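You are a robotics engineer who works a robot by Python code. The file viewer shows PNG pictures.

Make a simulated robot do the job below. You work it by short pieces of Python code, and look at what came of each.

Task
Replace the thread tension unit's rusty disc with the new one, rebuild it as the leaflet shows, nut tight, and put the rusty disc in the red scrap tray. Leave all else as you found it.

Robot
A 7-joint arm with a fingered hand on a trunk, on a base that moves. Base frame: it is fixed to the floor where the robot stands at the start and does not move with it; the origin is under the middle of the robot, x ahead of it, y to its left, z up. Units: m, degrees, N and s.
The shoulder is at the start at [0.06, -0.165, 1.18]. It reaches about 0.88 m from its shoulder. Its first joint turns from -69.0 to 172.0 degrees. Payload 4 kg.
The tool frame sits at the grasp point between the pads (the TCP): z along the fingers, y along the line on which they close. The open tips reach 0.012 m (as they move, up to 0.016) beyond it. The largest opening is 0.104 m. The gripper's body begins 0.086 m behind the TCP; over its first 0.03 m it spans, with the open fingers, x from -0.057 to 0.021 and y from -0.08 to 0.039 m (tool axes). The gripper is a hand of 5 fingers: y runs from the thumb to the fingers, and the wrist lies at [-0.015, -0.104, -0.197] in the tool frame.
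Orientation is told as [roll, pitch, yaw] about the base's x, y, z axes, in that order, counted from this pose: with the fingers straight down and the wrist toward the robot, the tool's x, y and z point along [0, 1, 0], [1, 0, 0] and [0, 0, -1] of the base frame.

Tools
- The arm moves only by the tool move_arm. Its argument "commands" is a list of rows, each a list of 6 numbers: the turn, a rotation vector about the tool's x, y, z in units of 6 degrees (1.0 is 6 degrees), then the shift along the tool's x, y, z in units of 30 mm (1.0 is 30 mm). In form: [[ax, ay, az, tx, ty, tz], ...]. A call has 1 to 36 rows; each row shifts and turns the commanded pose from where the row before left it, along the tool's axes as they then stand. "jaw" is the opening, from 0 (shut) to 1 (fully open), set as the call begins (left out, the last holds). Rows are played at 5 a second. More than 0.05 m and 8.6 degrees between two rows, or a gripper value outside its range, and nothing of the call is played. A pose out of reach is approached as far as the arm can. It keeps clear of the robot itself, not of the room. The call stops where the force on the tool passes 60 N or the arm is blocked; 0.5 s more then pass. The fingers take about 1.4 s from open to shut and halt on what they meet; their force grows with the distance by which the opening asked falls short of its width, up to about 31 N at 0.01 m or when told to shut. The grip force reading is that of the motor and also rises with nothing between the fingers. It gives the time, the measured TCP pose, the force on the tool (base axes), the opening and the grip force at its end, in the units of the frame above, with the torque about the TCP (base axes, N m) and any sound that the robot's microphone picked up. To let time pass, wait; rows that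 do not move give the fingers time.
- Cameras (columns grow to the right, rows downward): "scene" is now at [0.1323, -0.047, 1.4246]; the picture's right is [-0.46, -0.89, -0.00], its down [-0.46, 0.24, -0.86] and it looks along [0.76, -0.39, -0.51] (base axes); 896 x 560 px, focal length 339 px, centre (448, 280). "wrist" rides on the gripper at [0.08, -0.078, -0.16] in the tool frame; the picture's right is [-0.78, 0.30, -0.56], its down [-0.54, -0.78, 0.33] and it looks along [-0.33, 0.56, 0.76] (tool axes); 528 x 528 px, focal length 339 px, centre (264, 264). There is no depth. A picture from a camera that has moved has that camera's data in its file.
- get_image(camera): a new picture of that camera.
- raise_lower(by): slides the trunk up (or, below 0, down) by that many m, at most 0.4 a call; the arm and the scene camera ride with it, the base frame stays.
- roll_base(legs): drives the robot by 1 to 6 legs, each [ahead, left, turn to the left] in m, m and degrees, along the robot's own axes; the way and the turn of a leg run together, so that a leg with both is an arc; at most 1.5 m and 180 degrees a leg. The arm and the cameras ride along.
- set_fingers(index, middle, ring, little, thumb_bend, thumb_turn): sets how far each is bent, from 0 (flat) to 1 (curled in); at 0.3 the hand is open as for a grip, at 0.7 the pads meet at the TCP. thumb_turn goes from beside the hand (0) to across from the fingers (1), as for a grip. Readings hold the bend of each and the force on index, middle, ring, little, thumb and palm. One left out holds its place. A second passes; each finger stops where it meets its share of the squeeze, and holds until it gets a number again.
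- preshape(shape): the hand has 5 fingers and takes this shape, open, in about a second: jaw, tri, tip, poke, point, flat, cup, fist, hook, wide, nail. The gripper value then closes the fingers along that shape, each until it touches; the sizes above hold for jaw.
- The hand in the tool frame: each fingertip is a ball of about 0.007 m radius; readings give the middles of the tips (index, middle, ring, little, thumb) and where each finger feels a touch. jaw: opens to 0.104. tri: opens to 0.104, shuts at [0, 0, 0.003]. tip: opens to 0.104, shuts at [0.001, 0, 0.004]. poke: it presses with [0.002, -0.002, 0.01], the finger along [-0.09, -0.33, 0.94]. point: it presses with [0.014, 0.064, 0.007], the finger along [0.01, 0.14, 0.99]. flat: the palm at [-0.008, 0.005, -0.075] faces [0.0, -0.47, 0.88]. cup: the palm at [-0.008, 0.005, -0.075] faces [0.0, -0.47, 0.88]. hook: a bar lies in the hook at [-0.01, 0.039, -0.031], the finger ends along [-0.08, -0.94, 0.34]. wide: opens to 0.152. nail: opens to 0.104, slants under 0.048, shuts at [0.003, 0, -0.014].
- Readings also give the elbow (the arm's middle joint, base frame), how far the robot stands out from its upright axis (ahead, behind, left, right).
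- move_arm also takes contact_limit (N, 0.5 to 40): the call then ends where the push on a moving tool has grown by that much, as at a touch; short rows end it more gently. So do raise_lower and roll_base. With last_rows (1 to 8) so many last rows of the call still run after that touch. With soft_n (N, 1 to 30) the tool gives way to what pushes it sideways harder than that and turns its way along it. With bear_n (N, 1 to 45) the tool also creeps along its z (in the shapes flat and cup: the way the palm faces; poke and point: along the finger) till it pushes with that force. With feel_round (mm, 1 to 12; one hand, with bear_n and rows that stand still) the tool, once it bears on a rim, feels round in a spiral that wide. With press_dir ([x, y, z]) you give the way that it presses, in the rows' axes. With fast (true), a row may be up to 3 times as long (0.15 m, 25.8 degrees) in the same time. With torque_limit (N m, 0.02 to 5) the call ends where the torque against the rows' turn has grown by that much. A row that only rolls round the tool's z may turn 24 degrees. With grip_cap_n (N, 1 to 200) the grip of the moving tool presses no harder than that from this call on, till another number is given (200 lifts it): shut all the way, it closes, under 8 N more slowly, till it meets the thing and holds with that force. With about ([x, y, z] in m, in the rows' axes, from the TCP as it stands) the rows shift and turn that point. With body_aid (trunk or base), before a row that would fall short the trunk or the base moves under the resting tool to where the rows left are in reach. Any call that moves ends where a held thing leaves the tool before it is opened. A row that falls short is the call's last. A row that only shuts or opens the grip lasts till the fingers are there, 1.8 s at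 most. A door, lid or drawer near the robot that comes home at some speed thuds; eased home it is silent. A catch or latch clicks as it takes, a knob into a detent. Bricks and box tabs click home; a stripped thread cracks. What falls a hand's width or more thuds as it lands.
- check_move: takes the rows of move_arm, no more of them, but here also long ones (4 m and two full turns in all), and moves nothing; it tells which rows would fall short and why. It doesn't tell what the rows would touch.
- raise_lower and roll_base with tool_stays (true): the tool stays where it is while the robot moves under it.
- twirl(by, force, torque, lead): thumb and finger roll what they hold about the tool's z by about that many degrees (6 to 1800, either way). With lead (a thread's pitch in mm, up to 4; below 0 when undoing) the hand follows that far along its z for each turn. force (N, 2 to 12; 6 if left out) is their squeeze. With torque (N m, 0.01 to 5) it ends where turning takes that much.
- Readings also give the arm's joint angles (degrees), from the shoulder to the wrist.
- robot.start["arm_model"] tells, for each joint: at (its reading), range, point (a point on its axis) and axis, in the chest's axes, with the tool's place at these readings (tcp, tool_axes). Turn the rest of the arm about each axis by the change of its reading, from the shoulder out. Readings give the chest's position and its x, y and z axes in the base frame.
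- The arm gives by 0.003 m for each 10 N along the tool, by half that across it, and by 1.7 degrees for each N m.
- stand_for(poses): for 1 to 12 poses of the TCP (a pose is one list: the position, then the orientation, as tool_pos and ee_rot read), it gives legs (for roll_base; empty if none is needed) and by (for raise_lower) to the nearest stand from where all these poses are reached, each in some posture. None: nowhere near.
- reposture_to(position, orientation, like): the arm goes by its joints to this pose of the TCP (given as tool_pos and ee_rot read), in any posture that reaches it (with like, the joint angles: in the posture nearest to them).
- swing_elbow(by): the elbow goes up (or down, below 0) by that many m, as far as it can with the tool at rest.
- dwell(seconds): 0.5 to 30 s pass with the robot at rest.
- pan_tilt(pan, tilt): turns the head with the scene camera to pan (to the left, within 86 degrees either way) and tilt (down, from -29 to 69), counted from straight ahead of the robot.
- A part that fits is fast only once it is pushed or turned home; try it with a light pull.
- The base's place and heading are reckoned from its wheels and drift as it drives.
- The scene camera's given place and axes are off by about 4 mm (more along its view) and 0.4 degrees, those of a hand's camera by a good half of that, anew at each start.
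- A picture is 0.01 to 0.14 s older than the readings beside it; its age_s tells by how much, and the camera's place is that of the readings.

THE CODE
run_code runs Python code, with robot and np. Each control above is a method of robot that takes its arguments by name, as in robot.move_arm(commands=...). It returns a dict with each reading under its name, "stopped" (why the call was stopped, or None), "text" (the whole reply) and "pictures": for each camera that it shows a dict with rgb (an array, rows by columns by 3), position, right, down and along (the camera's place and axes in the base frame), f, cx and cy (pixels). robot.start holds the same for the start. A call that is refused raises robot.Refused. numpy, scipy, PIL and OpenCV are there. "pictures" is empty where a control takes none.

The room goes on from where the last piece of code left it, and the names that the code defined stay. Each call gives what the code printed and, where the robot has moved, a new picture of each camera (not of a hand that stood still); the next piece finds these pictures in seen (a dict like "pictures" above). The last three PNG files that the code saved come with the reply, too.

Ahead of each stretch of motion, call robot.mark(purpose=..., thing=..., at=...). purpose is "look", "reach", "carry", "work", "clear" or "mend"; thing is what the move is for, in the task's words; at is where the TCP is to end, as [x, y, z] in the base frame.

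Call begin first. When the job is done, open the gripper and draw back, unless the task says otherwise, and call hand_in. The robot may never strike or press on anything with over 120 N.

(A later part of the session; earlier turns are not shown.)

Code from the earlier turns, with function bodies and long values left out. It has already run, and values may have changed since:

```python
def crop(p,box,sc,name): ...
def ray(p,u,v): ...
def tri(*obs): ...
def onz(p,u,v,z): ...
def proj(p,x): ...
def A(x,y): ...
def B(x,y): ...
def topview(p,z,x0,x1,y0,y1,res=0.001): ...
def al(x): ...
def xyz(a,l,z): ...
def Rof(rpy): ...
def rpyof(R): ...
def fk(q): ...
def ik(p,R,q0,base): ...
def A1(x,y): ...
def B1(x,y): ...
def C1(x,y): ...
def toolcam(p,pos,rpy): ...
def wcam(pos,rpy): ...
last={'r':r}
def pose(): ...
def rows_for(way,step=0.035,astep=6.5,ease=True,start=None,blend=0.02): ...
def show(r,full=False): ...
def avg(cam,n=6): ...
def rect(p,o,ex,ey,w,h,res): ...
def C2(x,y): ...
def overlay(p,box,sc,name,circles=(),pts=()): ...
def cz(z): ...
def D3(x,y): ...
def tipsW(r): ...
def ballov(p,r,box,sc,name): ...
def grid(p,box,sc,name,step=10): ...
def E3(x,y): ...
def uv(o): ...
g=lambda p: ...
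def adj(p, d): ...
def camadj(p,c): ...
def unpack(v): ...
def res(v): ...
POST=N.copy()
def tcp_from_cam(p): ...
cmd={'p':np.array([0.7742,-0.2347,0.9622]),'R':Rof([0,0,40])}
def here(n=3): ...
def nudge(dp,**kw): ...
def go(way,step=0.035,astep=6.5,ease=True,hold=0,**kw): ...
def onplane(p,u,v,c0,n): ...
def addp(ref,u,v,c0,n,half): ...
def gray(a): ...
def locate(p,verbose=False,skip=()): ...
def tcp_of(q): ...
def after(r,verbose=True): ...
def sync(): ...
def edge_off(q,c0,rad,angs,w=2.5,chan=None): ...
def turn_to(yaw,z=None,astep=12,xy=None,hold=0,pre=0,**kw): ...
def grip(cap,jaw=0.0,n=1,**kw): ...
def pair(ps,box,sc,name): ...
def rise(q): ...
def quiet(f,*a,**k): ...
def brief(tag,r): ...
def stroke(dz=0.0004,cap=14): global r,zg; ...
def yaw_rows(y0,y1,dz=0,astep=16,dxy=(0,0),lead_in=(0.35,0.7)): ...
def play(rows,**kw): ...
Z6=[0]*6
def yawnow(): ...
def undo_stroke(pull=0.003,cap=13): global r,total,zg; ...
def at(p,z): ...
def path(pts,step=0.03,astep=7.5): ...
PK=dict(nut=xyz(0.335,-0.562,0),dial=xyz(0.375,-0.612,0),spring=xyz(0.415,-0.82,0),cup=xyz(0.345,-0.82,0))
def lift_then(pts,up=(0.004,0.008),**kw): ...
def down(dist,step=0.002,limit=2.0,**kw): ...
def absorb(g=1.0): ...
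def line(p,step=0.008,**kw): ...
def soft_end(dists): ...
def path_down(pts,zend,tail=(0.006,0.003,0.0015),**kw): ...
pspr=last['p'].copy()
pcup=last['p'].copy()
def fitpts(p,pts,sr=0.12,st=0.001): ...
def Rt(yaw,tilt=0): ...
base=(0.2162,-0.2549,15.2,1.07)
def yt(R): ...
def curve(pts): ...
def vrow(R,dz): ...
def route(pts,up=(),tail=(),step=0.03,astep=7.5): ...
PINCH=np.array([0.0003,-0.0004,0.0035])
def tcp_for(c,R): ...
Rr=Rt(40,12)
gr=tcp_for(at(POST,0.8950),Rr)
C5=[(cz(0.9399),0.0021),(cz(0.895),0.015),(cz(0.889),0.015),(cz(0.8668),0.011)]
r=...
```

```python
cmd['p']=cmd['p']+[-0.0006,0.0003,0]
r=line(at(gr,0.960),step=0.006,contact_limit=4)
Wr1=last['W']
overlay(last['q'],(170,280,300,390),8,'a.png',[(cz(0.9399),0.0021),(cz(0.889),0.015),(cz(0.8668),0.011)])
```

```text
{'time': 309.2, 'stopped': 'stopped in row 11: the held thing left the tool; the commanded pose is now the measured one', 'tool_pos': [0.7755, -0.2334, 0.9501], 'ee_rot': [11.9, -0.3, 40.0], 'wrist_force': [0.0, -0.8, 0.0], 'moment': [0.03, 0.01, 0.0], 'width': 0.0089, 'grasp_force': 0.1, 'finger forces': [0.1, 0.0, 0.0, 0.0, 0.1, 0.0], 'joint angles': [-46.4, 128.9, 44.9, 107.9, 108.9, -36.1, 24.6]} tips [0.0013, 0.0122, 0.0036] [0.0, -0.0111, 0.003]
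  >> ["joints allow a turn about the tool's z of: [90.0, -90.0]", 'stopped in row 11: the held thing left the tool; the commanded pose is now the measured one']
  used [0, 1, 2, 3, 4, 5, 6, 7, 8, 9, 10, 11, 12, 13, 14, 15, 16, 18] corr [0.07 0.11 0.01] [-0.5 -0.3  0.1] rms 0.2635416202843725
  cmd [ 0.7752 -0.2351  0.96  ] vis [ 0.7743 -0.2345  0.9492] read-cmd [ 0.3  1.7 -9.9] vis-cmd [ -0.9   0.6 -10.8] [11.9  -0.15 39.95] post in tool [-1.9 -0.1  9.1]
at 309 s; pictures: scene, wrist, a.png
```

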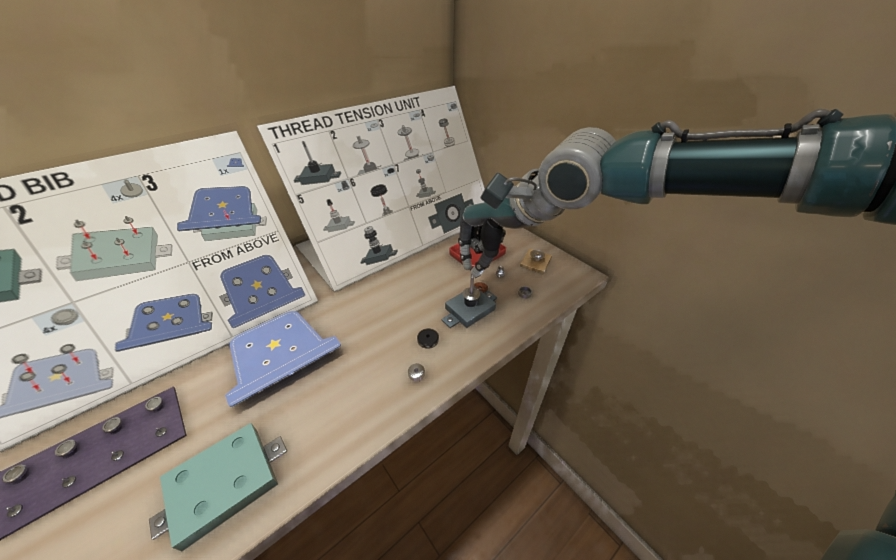

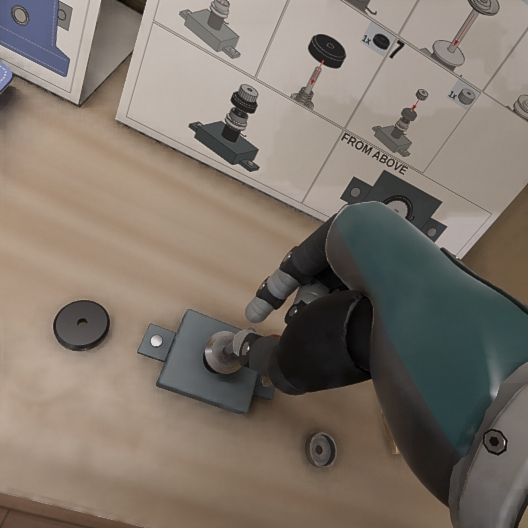

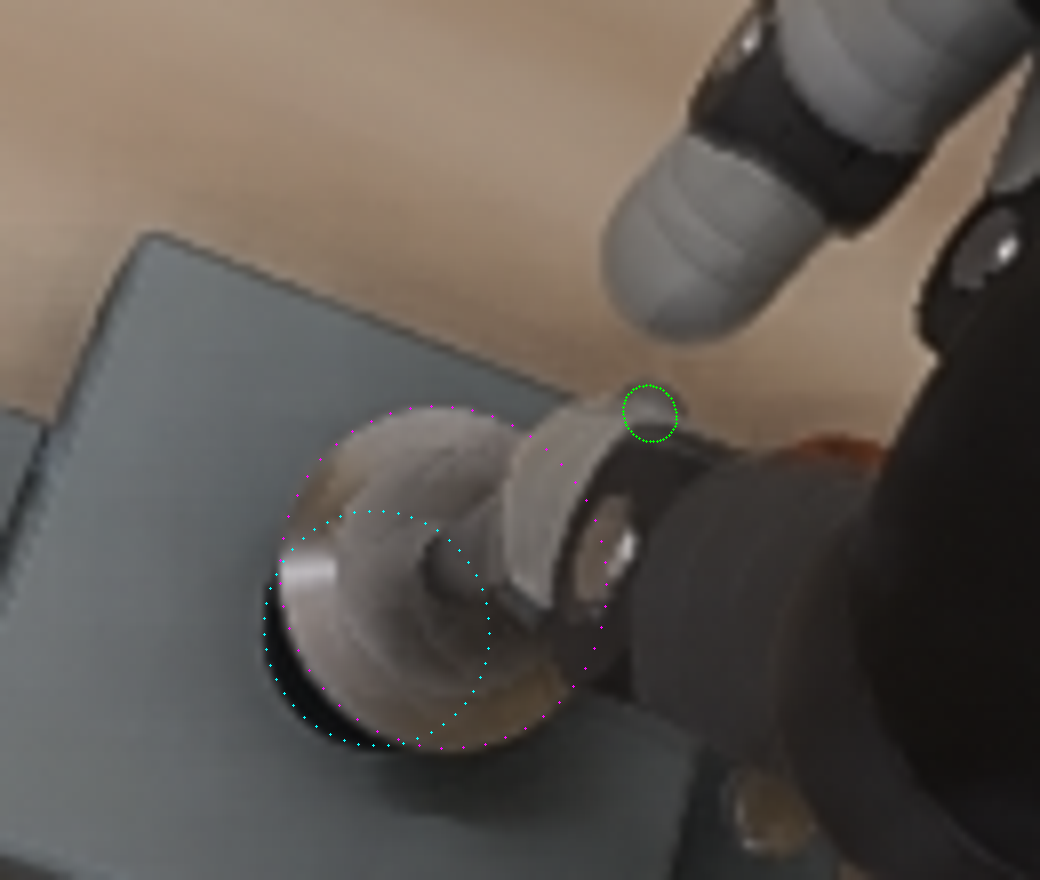

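```python
S=avg('scene',8);crop(S,(440,250,560,330),10,'a.png')
print(r['text'])
print(onz(S,482.5,287.5,0.853),al(onz(S,482.5,287.5,0.853)))
print('check spring',onz(S,500.5,273,0.855),pspr,'cup',onz(S,526,292.5,0.855),pcup)
print(onz(last['q'],170+835/8,280+440/8,0.853))
```

```text
time: 309.2
tool_pos: [0.7755, -0.2334, 0.9501]
ee_rot: [11.9, -0.3, 40.0]
wrist_force: [0.0, -0.8, 0.0]
moment: [0.03, 0.01, 0.0]
width: 0.0089
grasp_force: 0.1
shape: tip
bend: [0.65, 0.93, 0.95, 0.96, 0.67, 1.0]
finger forces: [0.1, 0.0, 0.0, 0.0, 0.1, 0.0]
fingertips: [[0.0013, 0.0122, 0.0036], [-0.0081, -0.0042, -0.0474], [-0.0259, -0.0065, -0.0551], [-0.0363, -0.008, -0.062], [0.0, -0.0111, 0.003]]
joint angles: [-46.4, 128.9, 44.9, 107.9, 108.9, -36.1, 24.6]
elbow: [0.5483, -0.5982, 1.218]
joints allow a turn about the tool's z of: [90.0, -90.0]
trunk travel left (down, up): [-0.568, 0.342]
robot x, y, heading: [0.2127, -0.254, 15.0]
stands out: [0.604, 0.24, 0.24, 0.505]
chest position: [0.2168, -0.2553, 1.0727]
chest axes: [[0.965, 0.2624, -0.0024], [-0.2624, 0.965, 0.0029], [0.0031, -0.0022, 1.0]]
head pan, tilt: [-10.1, 42.0]
stopped in row 11: the held thing left the tool; the commanded pose is now the measured one
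[ 0.8261 -0.2574  0.853 ] [ 0.4021 -0.7662  0.853 ]
check spring [ 0.8695 -0.2926  0.855 ] [ 0.8741 -0.2859  0.868 ] cup [ 0.8174 -0.3389  0.855 ] [ 0.8234 -0.3357  0.8626]
[ 0.8351 -0.2387  0.853 ]
at 309 s; pictures: a.png
```

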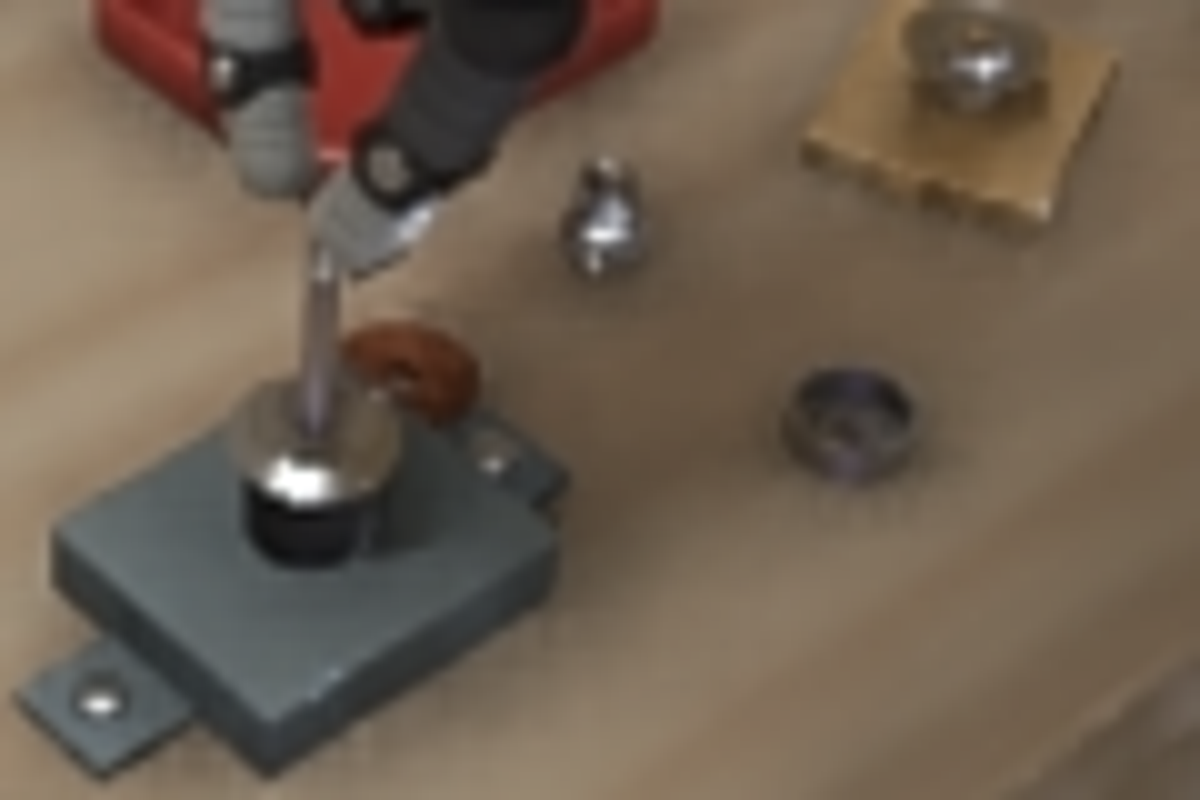

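```python
cmd['p']=np.array([0.7748,-0.234,0.9496]);cmd['R']=Rt(40,12)
D0=xyz(0.405,-0.768,0)
robot.mark(purpose="mend",thing="rusty disc (fallen beside the unit)",at=at(D0,0.925).tolist())
r=play(route([(at(POST+0.3*(at(D0,0)-at(POST,0)),0.97),48,8),(at(D0,0.965),62,0),(at(D0,0.925),65,0)],up=(0.006,),step=0.02),jaw=0.42);show(r);after(r)
Wf=last['W'];qf=last['q'];crop(Wf,(150,280,290,400),8,'a.png')
```

```text
{'time': 311.4, 'stopped': None, 'tool_pos': [0.83, -0.2562, 0.9264], 'ee_rot': [-0.1, -0.1, 64.9], 'wrist_force': [0.7, 0.1, -0.7], 'moment': [0.02, -0.01, 0.01], 'width': 0.0408, 'grasp_force': 0.1, 'finger forces': [0.0, 0.0, 0.0, 0.0, 0.1, 0.0], 'joint angles': [-56.6, 131.3, 50.3, 92.9, 125.1, -41.2, -23.3]} tips [-0.0005, 0.0291, 0.0047] [0.0005, -0.0292, 0.0031]
  >> ["joints allow a turn about the tool's z of: [100.0, -60.0]"]
  used [1, 2, 3, 5, 6, 7, 8, 9, 10, 12, 13, 15, 18] corr [0.14 0.09 0.  ] [ 0.8 -1.2  0.1] rms 0.10449593065816057
  cmd [ 0.8294 -0.2567  0.925 ] vis [ 0.8283 -0.2555  0.9263] read-cmd [0.6 0.5 1.4] vis-cmd [-1.1  1.1  1.3] [-0.   -0.19 64.96] post in tool [ 57.9  -3.8 -13.6]
at 311 s; pictures: scene, wrist, a.png
```

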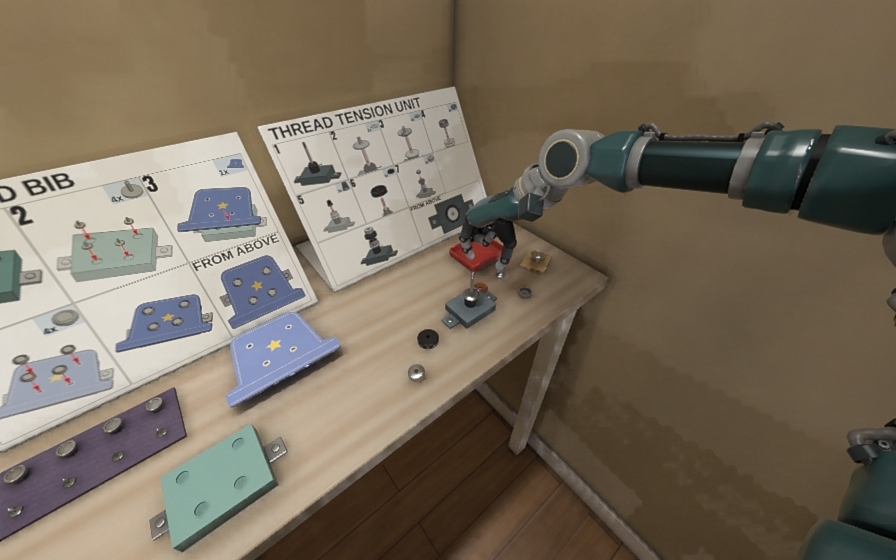

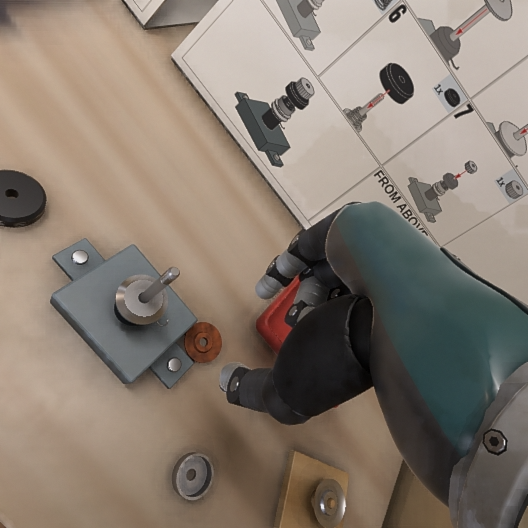

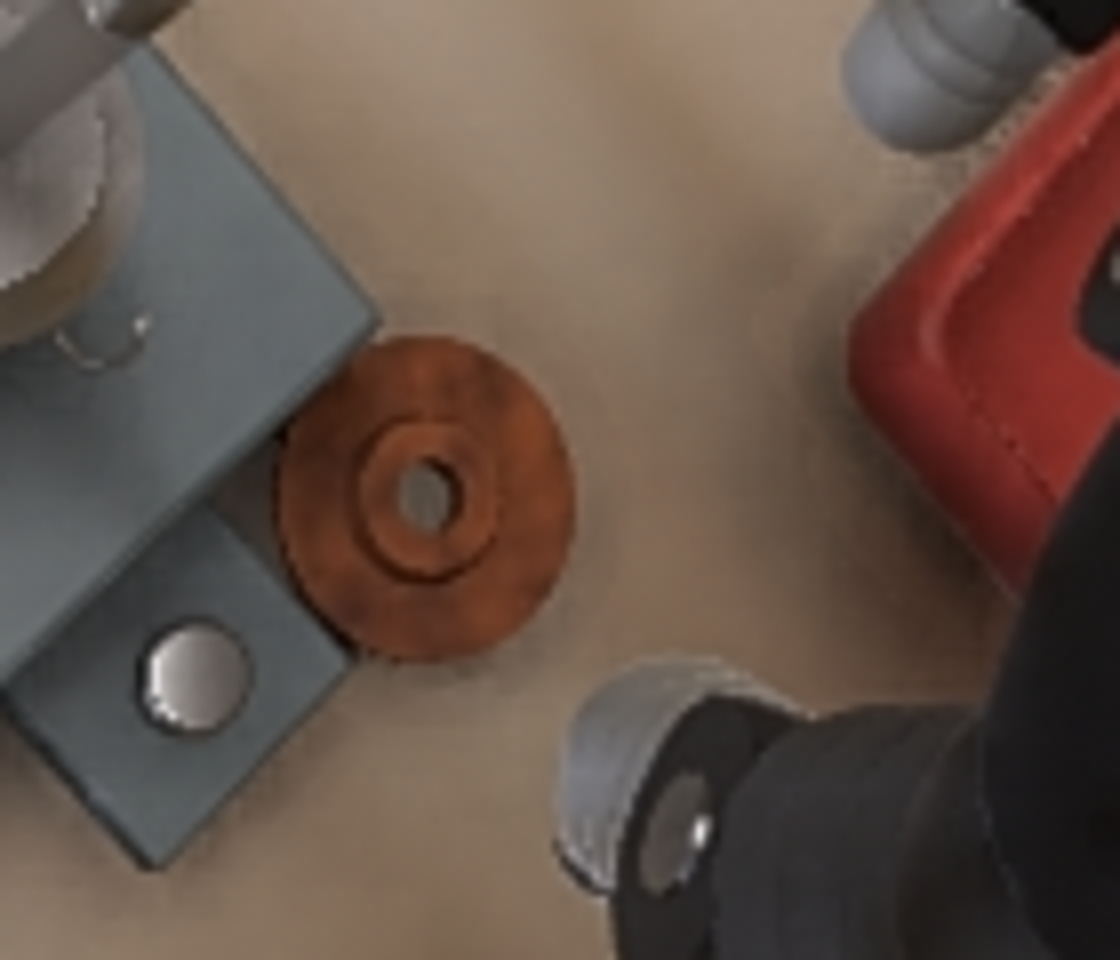

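```python
Dc=onz(qf,150+427/8,280+498/8,0.8545);print(Dc,al(Dc))
for nm,u,z_ in [('tabfar',(355,655),0.8525),('tabnear',(152,868),0.8525),('block',(382,320),0.8668),('screw',(195,676),0.855)]: print(nm,al(onz(qf,150+u[0]/8,280+u[1]/8,z_)))
overlay(qf,(170,305,240,380),12,'a.png',[(at(Dc,0.8545),0.015)])
r=show(robot.preshape(shape='nail'),True)
```

```text
[ 0.8282 -0.2526  0.8545] [ 0.407  -0.7642  0.8545]
tabfar [ 0.3932 -0.7696  0.8525]
tabnear [ 0.3687 -0.7692  0.8525]
block [ 0.4092 -0.748   0.8668]
screw [ 0.3808 -0.7602  0.855 ]
time: 312.3
tool_pos: [0.83, -0.2566, 0.9267]
ee_rot: [-0.1, -0.2, 64.8]
wrist_force: [0.1, 0.3, 0.2]
moment: [0.02, 0.02, 0.01]
width: 0.096
grasp_force: 0.0
shape: nail
bend: [0.32, 0.93, 0.95, 0.96, 0.34, 0.98]
finger forces: [0.1, 0.0, 0.0, 0.0, 0.0, 0.0]
fingertips: [[0.0003, 0.0556, 0.0027], [-0.0081, -0.0042, -0.0474], [-0.0259, -0.0065, -0.0551], [-0.0363, -0.008, -0.062], [0.0001, -0.0586, 0.0019]]
joint angles: [-56.5, 131.2, 50.3, 92.9, 125.0, -41.3, -23.2]
elbow: [0.575, -0.5767, 1.1924]
trunk travel left (down, up): [-0.568, 0.342]
robot x, y, heading: [0.2126, -0.2541, 15.0]
stands out: [0.655, 0.24, 0.24, 0.494]
chest position: [0.2167, -0.255, 1.0748]
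chest axes: [[0.965, 0.2623, -0.0027], [-0.2623, 0.965, 0.003], [0.0033, -0.0022, 1.0]]
head pan, tilt: [-10.1, 42.0]
at 312 s; pictures: scene, wrist, a.png
```

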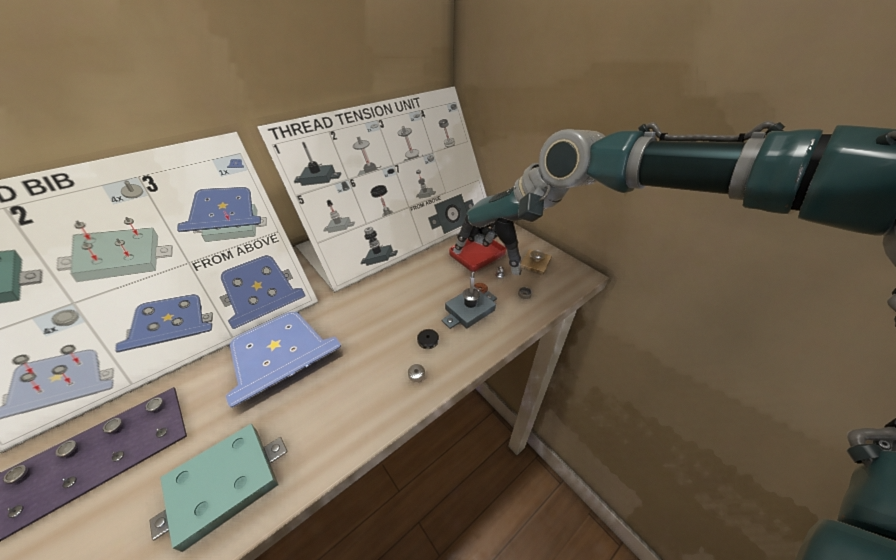

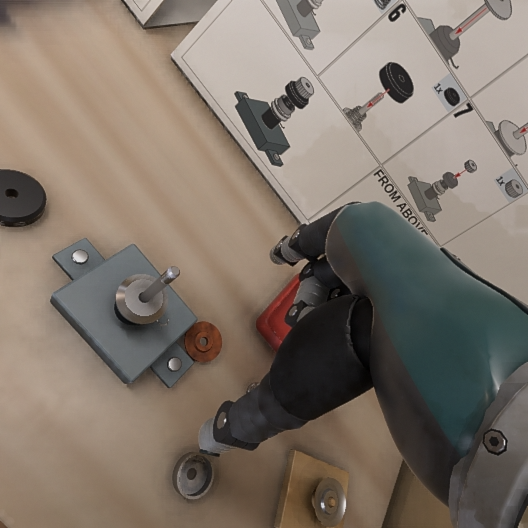

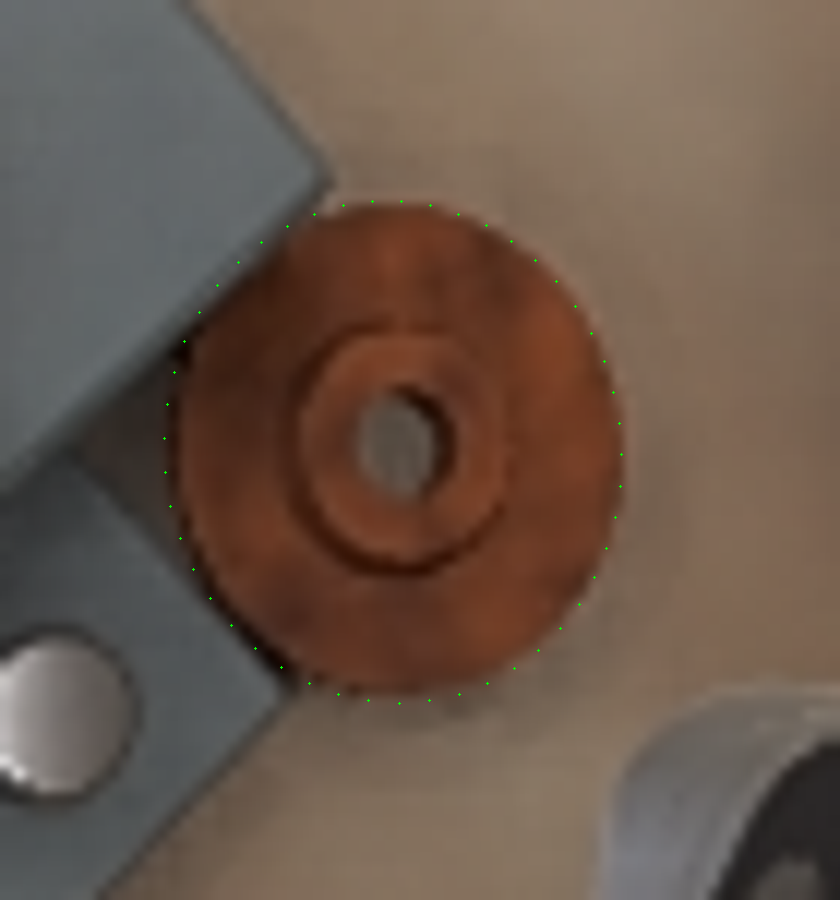

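```python
absorb(0.4)
rows=route([(at(Dc,0.92),90,0),(at(Dc,0.880),93,0)],step=0.015)
print(robot.check_move(commands=rows+[vrow(Rt(93),-0.03)])['text'])
print(ik(at(Dc,0.857),Rt(93),np.array(r['joint angles']),base))
print(ik(at(Dc,0.857),Rt(93),np.array(r['joint angles']),(base[0],base[1],base[2],1.02)))
```

```text
every row is in reach
fingertips at the last pose, as now bent (base frame): [[0.826, -0.198, 0.847], [0.837, -0.257, 0.897], [0.854, -0.259, 0.905], [0.865, -0.26, 0.912], [0.832, -0.312, 0.849]]
(array([-66.    , 138.2444,  46.0658,  78.9754, 152.8142, -50.2564, -72.7729]), np.float64(8.290285865002097e-07), array([ 0.6092, -0.5376,  1.166 ]))
(array([-66.    , 135.1841,  56.2099,  78.7348, 143.9977, -57.5249, -64.3809]), np.float64(4.756092716183883e-07), array([ 0.6022, -0.5521,  1.1144]))
at 315 s; pictures: scene, wrist
```

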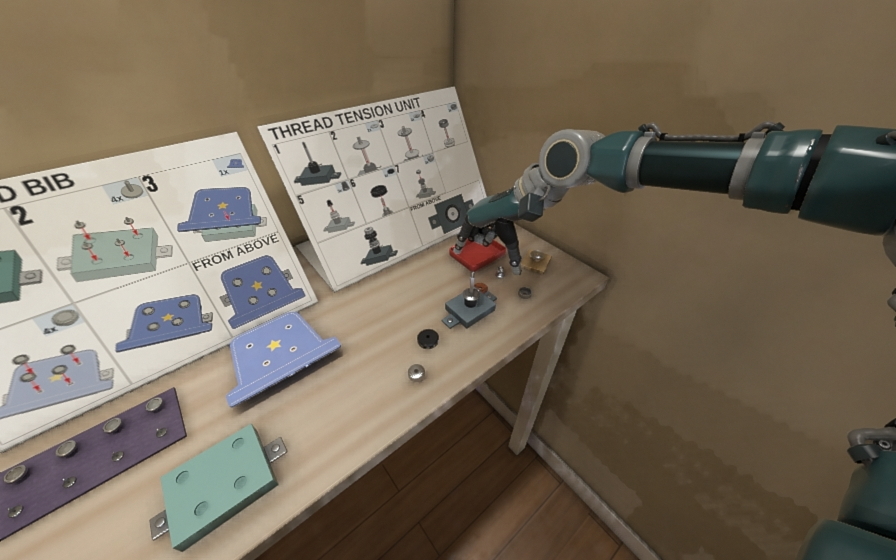

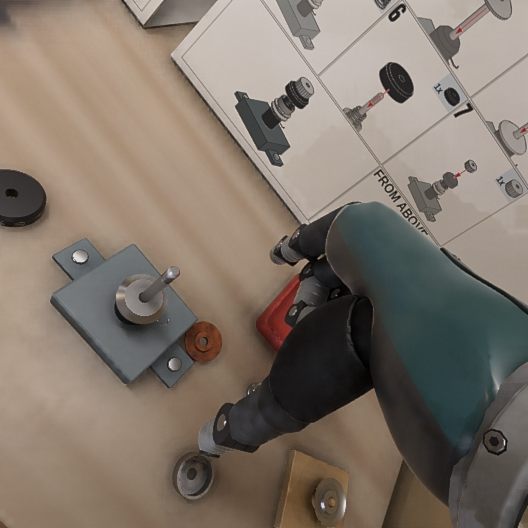

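```python
robot.mark(purpose="mend",thing="rusty disc (pick it up from the table)",at=at(Dc,0.862).tolist())
r=play(rows,jaw=0.40);show(r,True);after(r)
Wg=last['W'];qg=last['q']
overlay(qg,(170,270,310,400),8,'a.png',[(at(Dc,0.8545),0.015)],[tipsW(r)[0],tipsW(r)[4]])
S=avg('scene',6);crop(S,(440,230,540,320),10,'b.png')
```

```text
time: 316.6
tool_pos: [0.8296, -0.2545, 0.8799]
ee_rot: [-0.2, -0.2, 92.8]
wrist_force: [0.2, -0.2, -0.3]
moment: [0.03, 0.0, 0.0]
width: 0.0418
grasp_force: 0.1
shape: nail
bend: [0.63, 0.93, 0.95, 0.96, 0.42, 1.0]
finger forces: [0.0, 0.1, 0.0, 0.0, 0.1, 0.1]
fingertips: [[0.0003, 0.0283, -0.0146], [-0.0081, -0.0042, -0.0474], [-0.0259, -0.0065, -0.0551], [-0.0363, -0.008, -0.062], [0.0015, -0.0279, -0.0149]]
joint angles: [-67.2, 135.7, 53.4, 79.9, 144.9, -53.4, -66.5]
elbow: [0.6048, -0.5501, 1.1625]
joints allow a turn about the tool's z of: [40.0, -20.0]
trunk travel left (down, up): [-0.568, 0.342]
robot x, y, heading: [0.2126, -0.2541, 15.0]
stands out: [0.66, 0.24, 0.24, 0.473]
chest position: [0.2171, -0.2548, 1.0752]
chest axes: [[0.965, 0.2623, -0.003], [-0.2623, 0.965, 0.0029], [0.0037, -0.002, 1.0]]
head pan, tilt: [-10.1, 42.0]
  used [1, 2, 5, 6, 9, 18] corr [0.15 0.3  0.04] [-0.6  1.3  0.2] rms 0.18652470660877785
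  cmd [ 0.8282 -0.2526  0.88  ] vis [ 0.8285 -0.2538  0.8795] read-cmd [ 1.4 -1.9 -0.1] vis-cmd [ 0.4 -1.2 -0.5] [-0.03 -0.21 92.95] post in tool [ 53.2  22.2 -60.4]
at 317 s; pictures: scene, wrist, a.png, b.png
```

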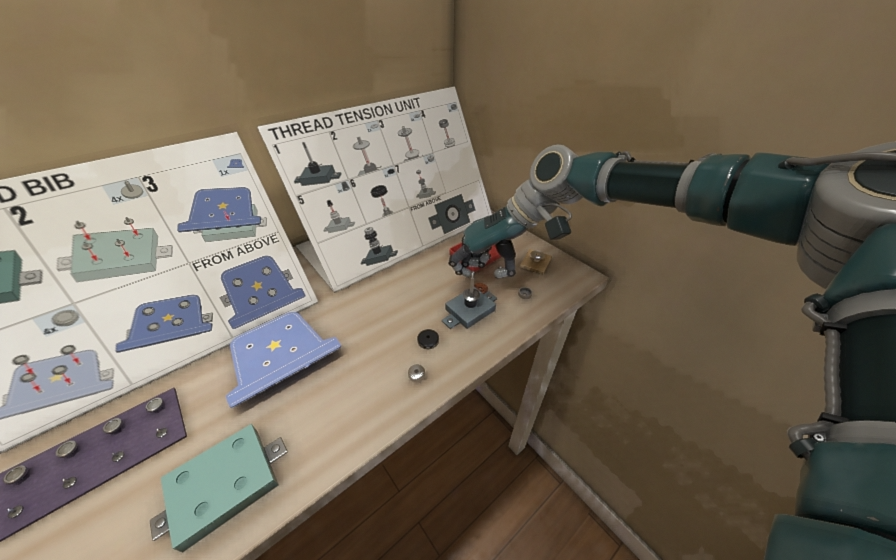

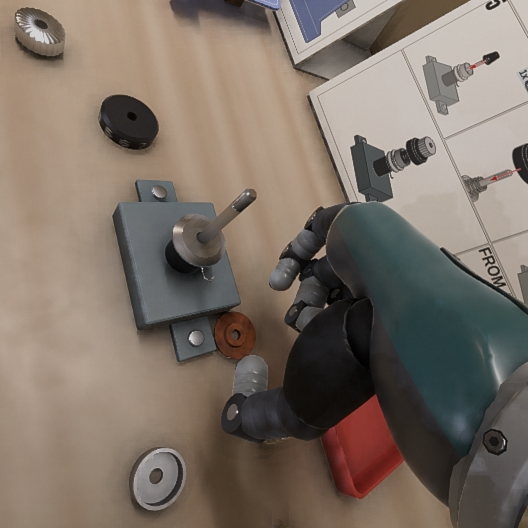

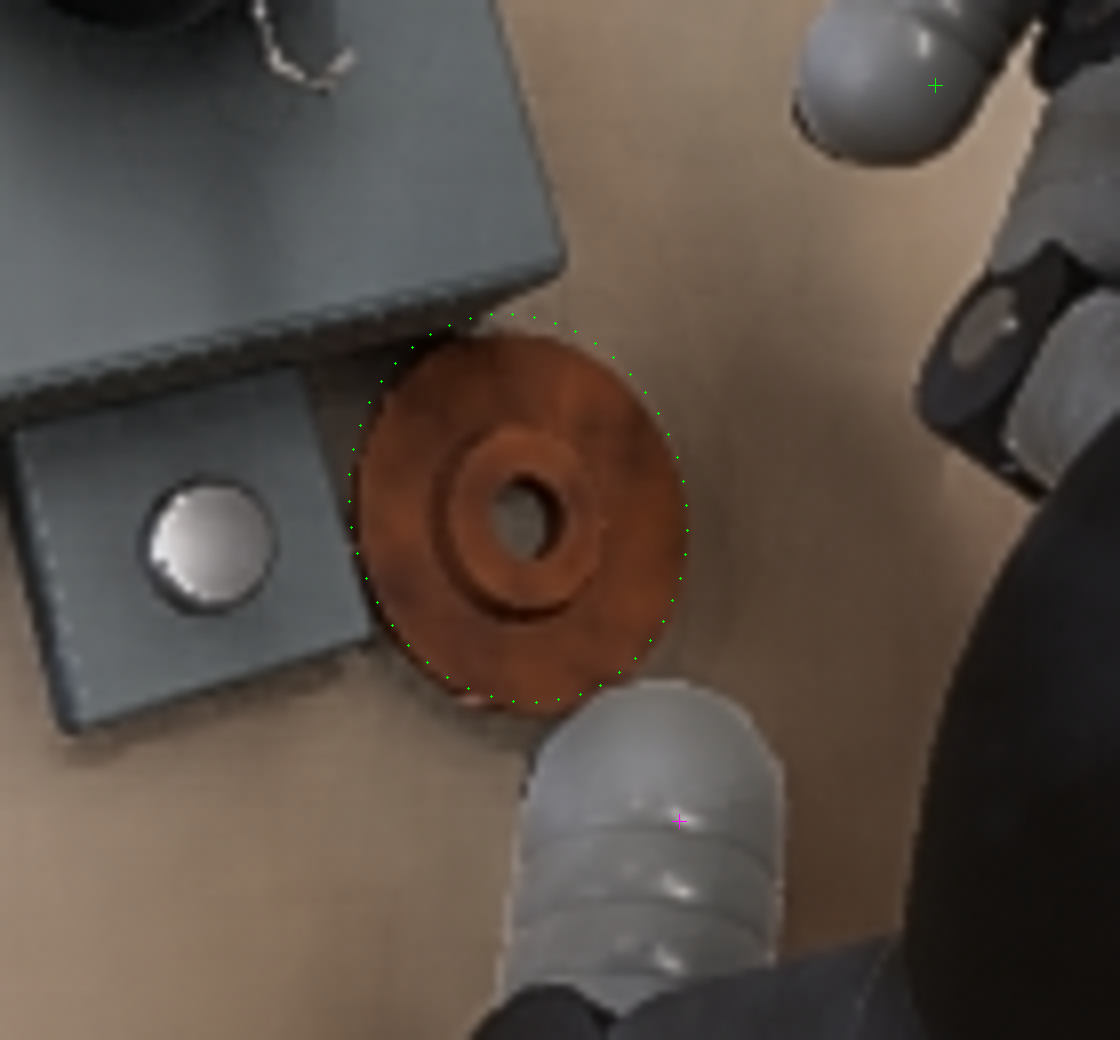

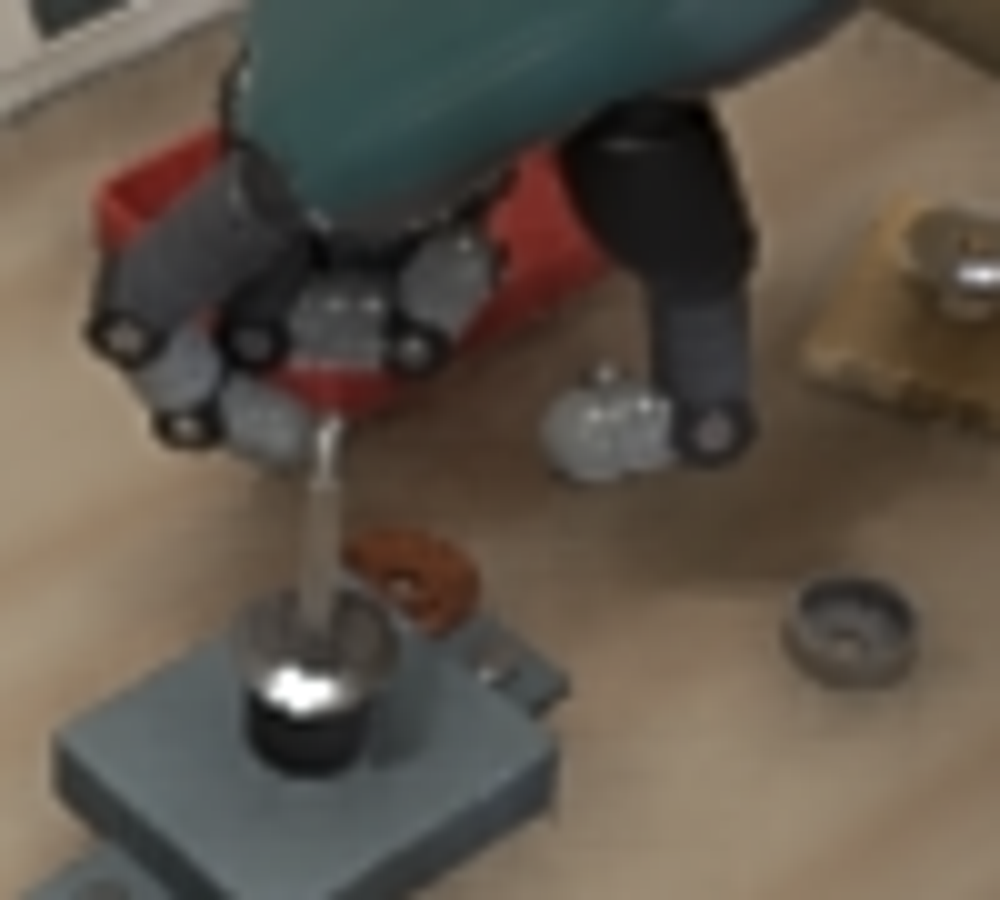

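```python
Dc2=onz(qg,170+524/8,270+523/8,0.8545);print(Dc2,last['R'].T@(Dc2-last['p']))
tg=at(Dc2,0.852)-cmd['R']@np.array([0.0009,0.0002,0])
absorb(0.8)
r=line(tg,step=0.008,contact_limit=3)
Wh=last['W'];qh=last['q']
overlay(qh,(190,260,330,400),7,'a.png',[(at(Dc2,0.8545),0.015)],[tipsW(r)[0],tipsW(r)[4]])
```

```text
[ 0.8288 -0.2539  0.8545] [-0.0003 -0.0003  0.025 ]
{'time': 318.3, 'stopped': None, 'tool_pos': [0.8284, -0.2558, 0.8521], 'ee_rot': [-0.3, -0.1, 92.8], 'wrist_force': [-0.2, -0.7, 0.1], 'moment': [-0.01, 0.01, 0.04], 'width': 0.0418, 'grasp_force': 0.0, 'finger forces': [0.1, 0.1, 0.0, 0.0, 0.0, 0.1], 'joint angles': [-66.1, 138.2, 46.0, 79.6, 152.0, -49.2, -72.4]} tips [0.0003, 0.0283, -0.0146] [0.0015, -0.0279, -0.0149]
  >> ["joints allow a turn about the tool's z of: [40.0, -10.0]"]
  used [1, 5, 6, 7, 18] corr [ 0.17  0.28 -0.  ] [-0.4  0.5  0.7] rms 0.07284144115937073
  cmd [ 0.8297 -0.2541  0.852 ] vis [ 0.8284 -0.2535  0.8526] read-cmd [-1.3 -1.7  0.1] vis-cmd [-1.3  0.6  0.6] [-0.09 -0.22 92.95] post in tool [ 53.   22.1 -87.4]
at 318 s; pictures: scene, wrist, a.png
```

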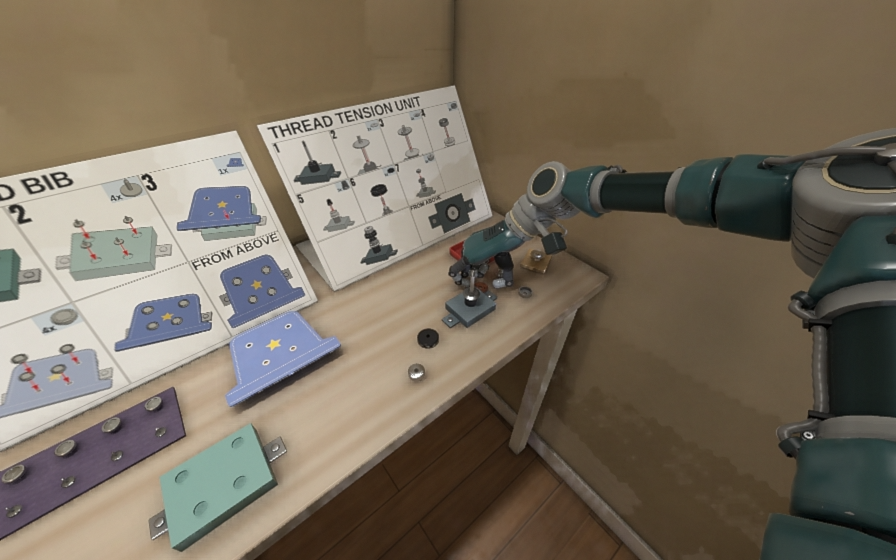

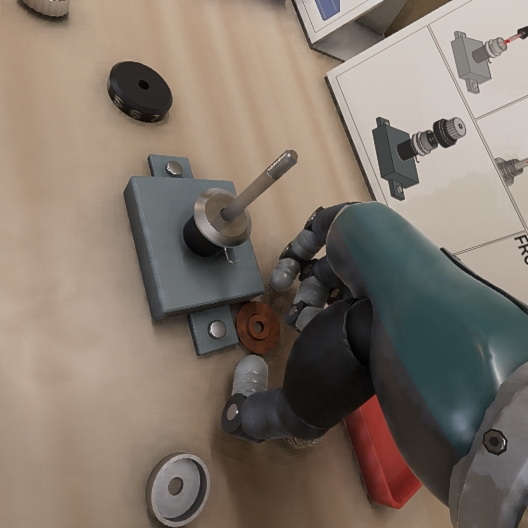

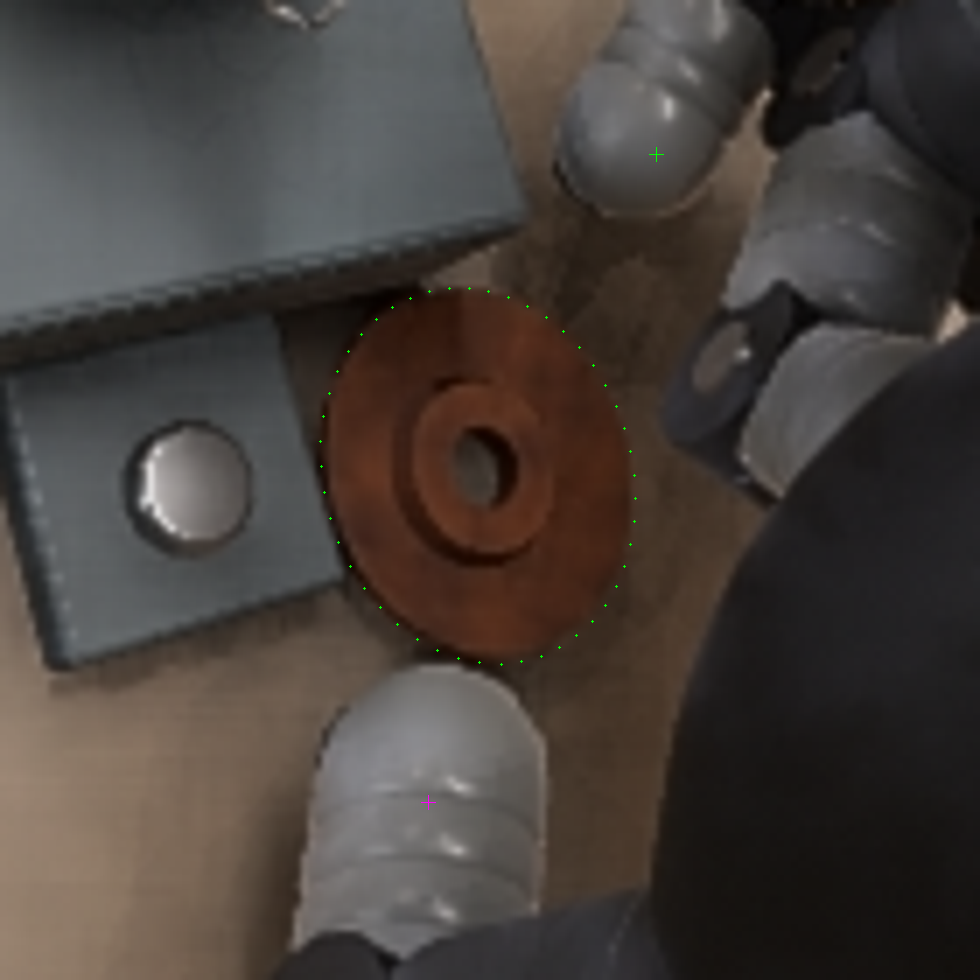

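```python
d=cmd['R'].T@np.array([0.0017,0,-0.003])/0.03
r=play([[0,0,0,*map(float,d)]]+[[0,0,0,0,0,0.002/0.03]]*6,contact_limit=2.0);show(r);after(r)
if r['stopped']: cmd['p'][2]=(last['p'][2]+r['tool_pos'][2])/2
Wh=last['W'];qh=last['q']
overlay(qh,(200,260,330,400),7,'a.png',[(at(Dc2,0.8545),0.015)],[tipsW(r)[0],tipsW(r)[4]])
```

```text
{'time': 320.0, 'stopped': "stopped in row 6: the force on the tool changed by as much as was asked; the commanded pose now lies on the row's line, as far along as the tool got", 'tool_pos': [0.8317, -0.2546, 0.8443], 'ee_rot': [-0.3, -0.2, 92.8], 'wrist_force': [0.7, 0.4, 0.9], 'moment': [0.02, -0.01, -0.03], 'width': 0.0417, 'grasp_force': 0.1, 'finger forces': [1.3, 0.0, 0.0, 0.0, 0.1, 0.0], 'joint angles': [-66.3, 139.4, 43.7, 78.8, 155.0, -48.1, -75.1]} tips [0.0003, 0.0283, -0.0146] [0.0015, -0.0279, -0.0149]
  >> ['touch: [[0.0047, 0.0255, -0.0059], -, -, -, -]', "joints allow a turn about the tool's z of: [40.0, -10.0]", "stopped in row 6: the force on the tool changed by as much as was asked; the commanded pose now lies on the row's line, as far along as the tool got"]
  used [1, 5, 6, 7, 18] corr [0.27 0.16 0.08] [-0.2  0.9  0.3] rms 0.09160136862564064
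  cmd [ 0.8314 -0.2541  0.837 ] vis [ 0.8309 -0.2545  0.8437] read-cmd [ 0.3 -0.5  7.3] vis-cmd [-0.5 -0.4  6.7] [-0.13 -0.28 92.9 ] post in tool [ 55.4  23.3 -96.3]
at 320 s; pictures: scene, wrist, a.png
```

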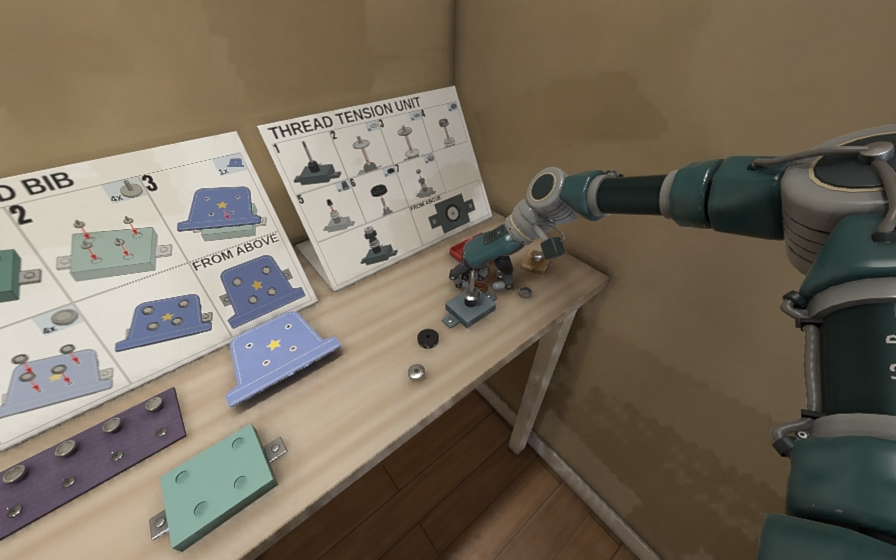

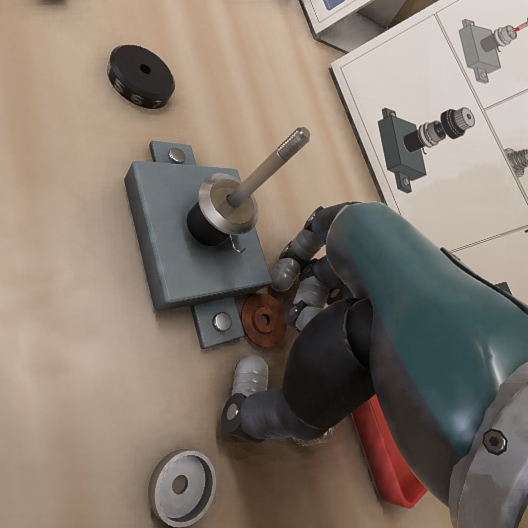

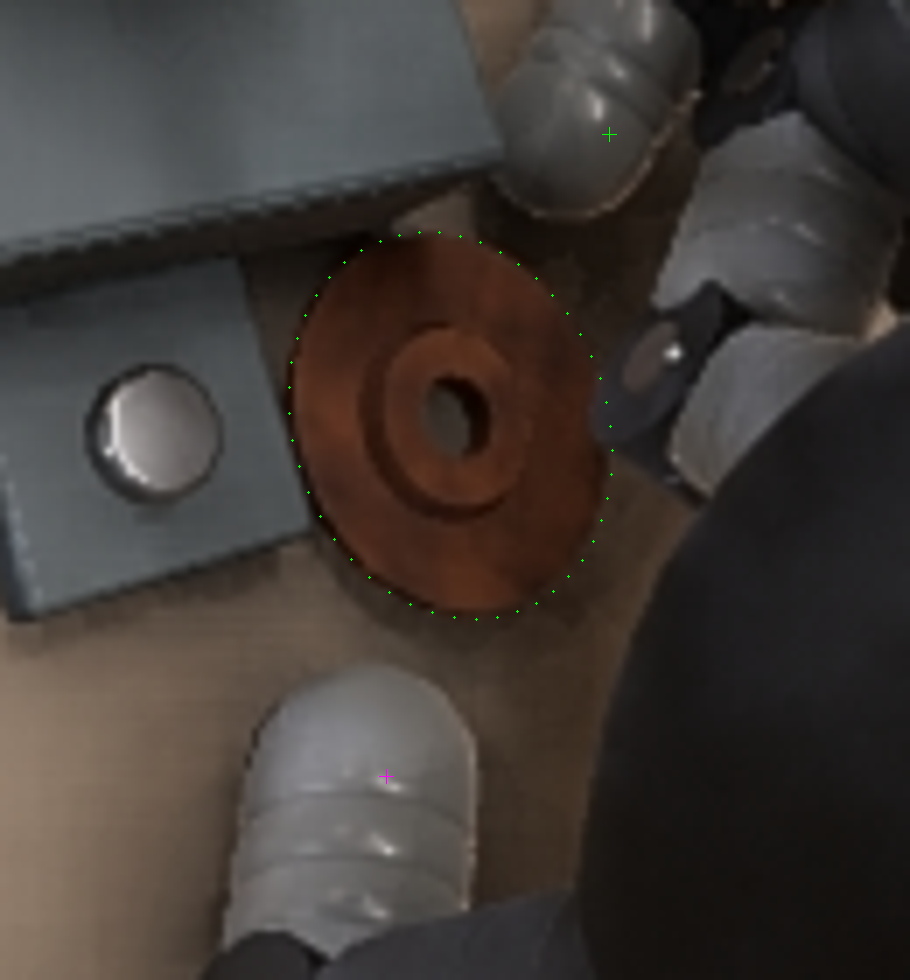

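```python
r=play([Z6]*8,jaw=0.0,grip_cap_n=4,bear_n=3);show(r);after(r)
Wi=last['W'];qi=last['q']
overlay(qi,(215,270,315,380),9,'a.png',[(at(Dc2,0.8545),0.015)],[tipsW(r)[0],tipsW(r)[4]])
```

```text
{'time': 322.8, 'stopped': None, 'tool_pos': [0.8319, -0.2542, 0.8445], 'ee_rot': [-0.3, -0.2, 92.8], 'wrist_force': [-1.0, -1.7, 2.9], 'moment': [0.0, 0.03, -0.01], 'width': 0.0227, 'grasp_force': 3.6, 'finger forces': [5.7, 0.1, 0.0, 0.0, 7.2, 0.0], 'joint angles': [-66.3, 139.5, 43.7, 78.7, 155.0, -48.1, -75.1]} tips [0.0028, 0.0174, -0.014] [0.0019, -0.0213, -0.0149]
  >> ['mean force: [0.06, -0.91, 3.17]', 'touch: [[0.0012, 0.0123, -0.0085], -, -, -, [-0.0005, -0.0151, -0.009]]', "joints allow a turn about the tool's z of: [40.0, -10.0]"]
  used [1, 5, 6, 7, 18] corr [0.27 0.14 0.07] [-0.2  0.9  0.4] rms 0.0850147075267026
  cmd [ 0.8314 -0.2541  0.844 ] vis [ 0.8311 -0.2542  0.844 ] read-cmd [ 0.5 -0.1  0.5] vis-cmd [-0.3 -0.1 -0. ] [-0.17 -0.26 92.89] post in tool [ 55.5  23.  -96. ]
at 323 s; pictures: scene, wrist, a.png
```

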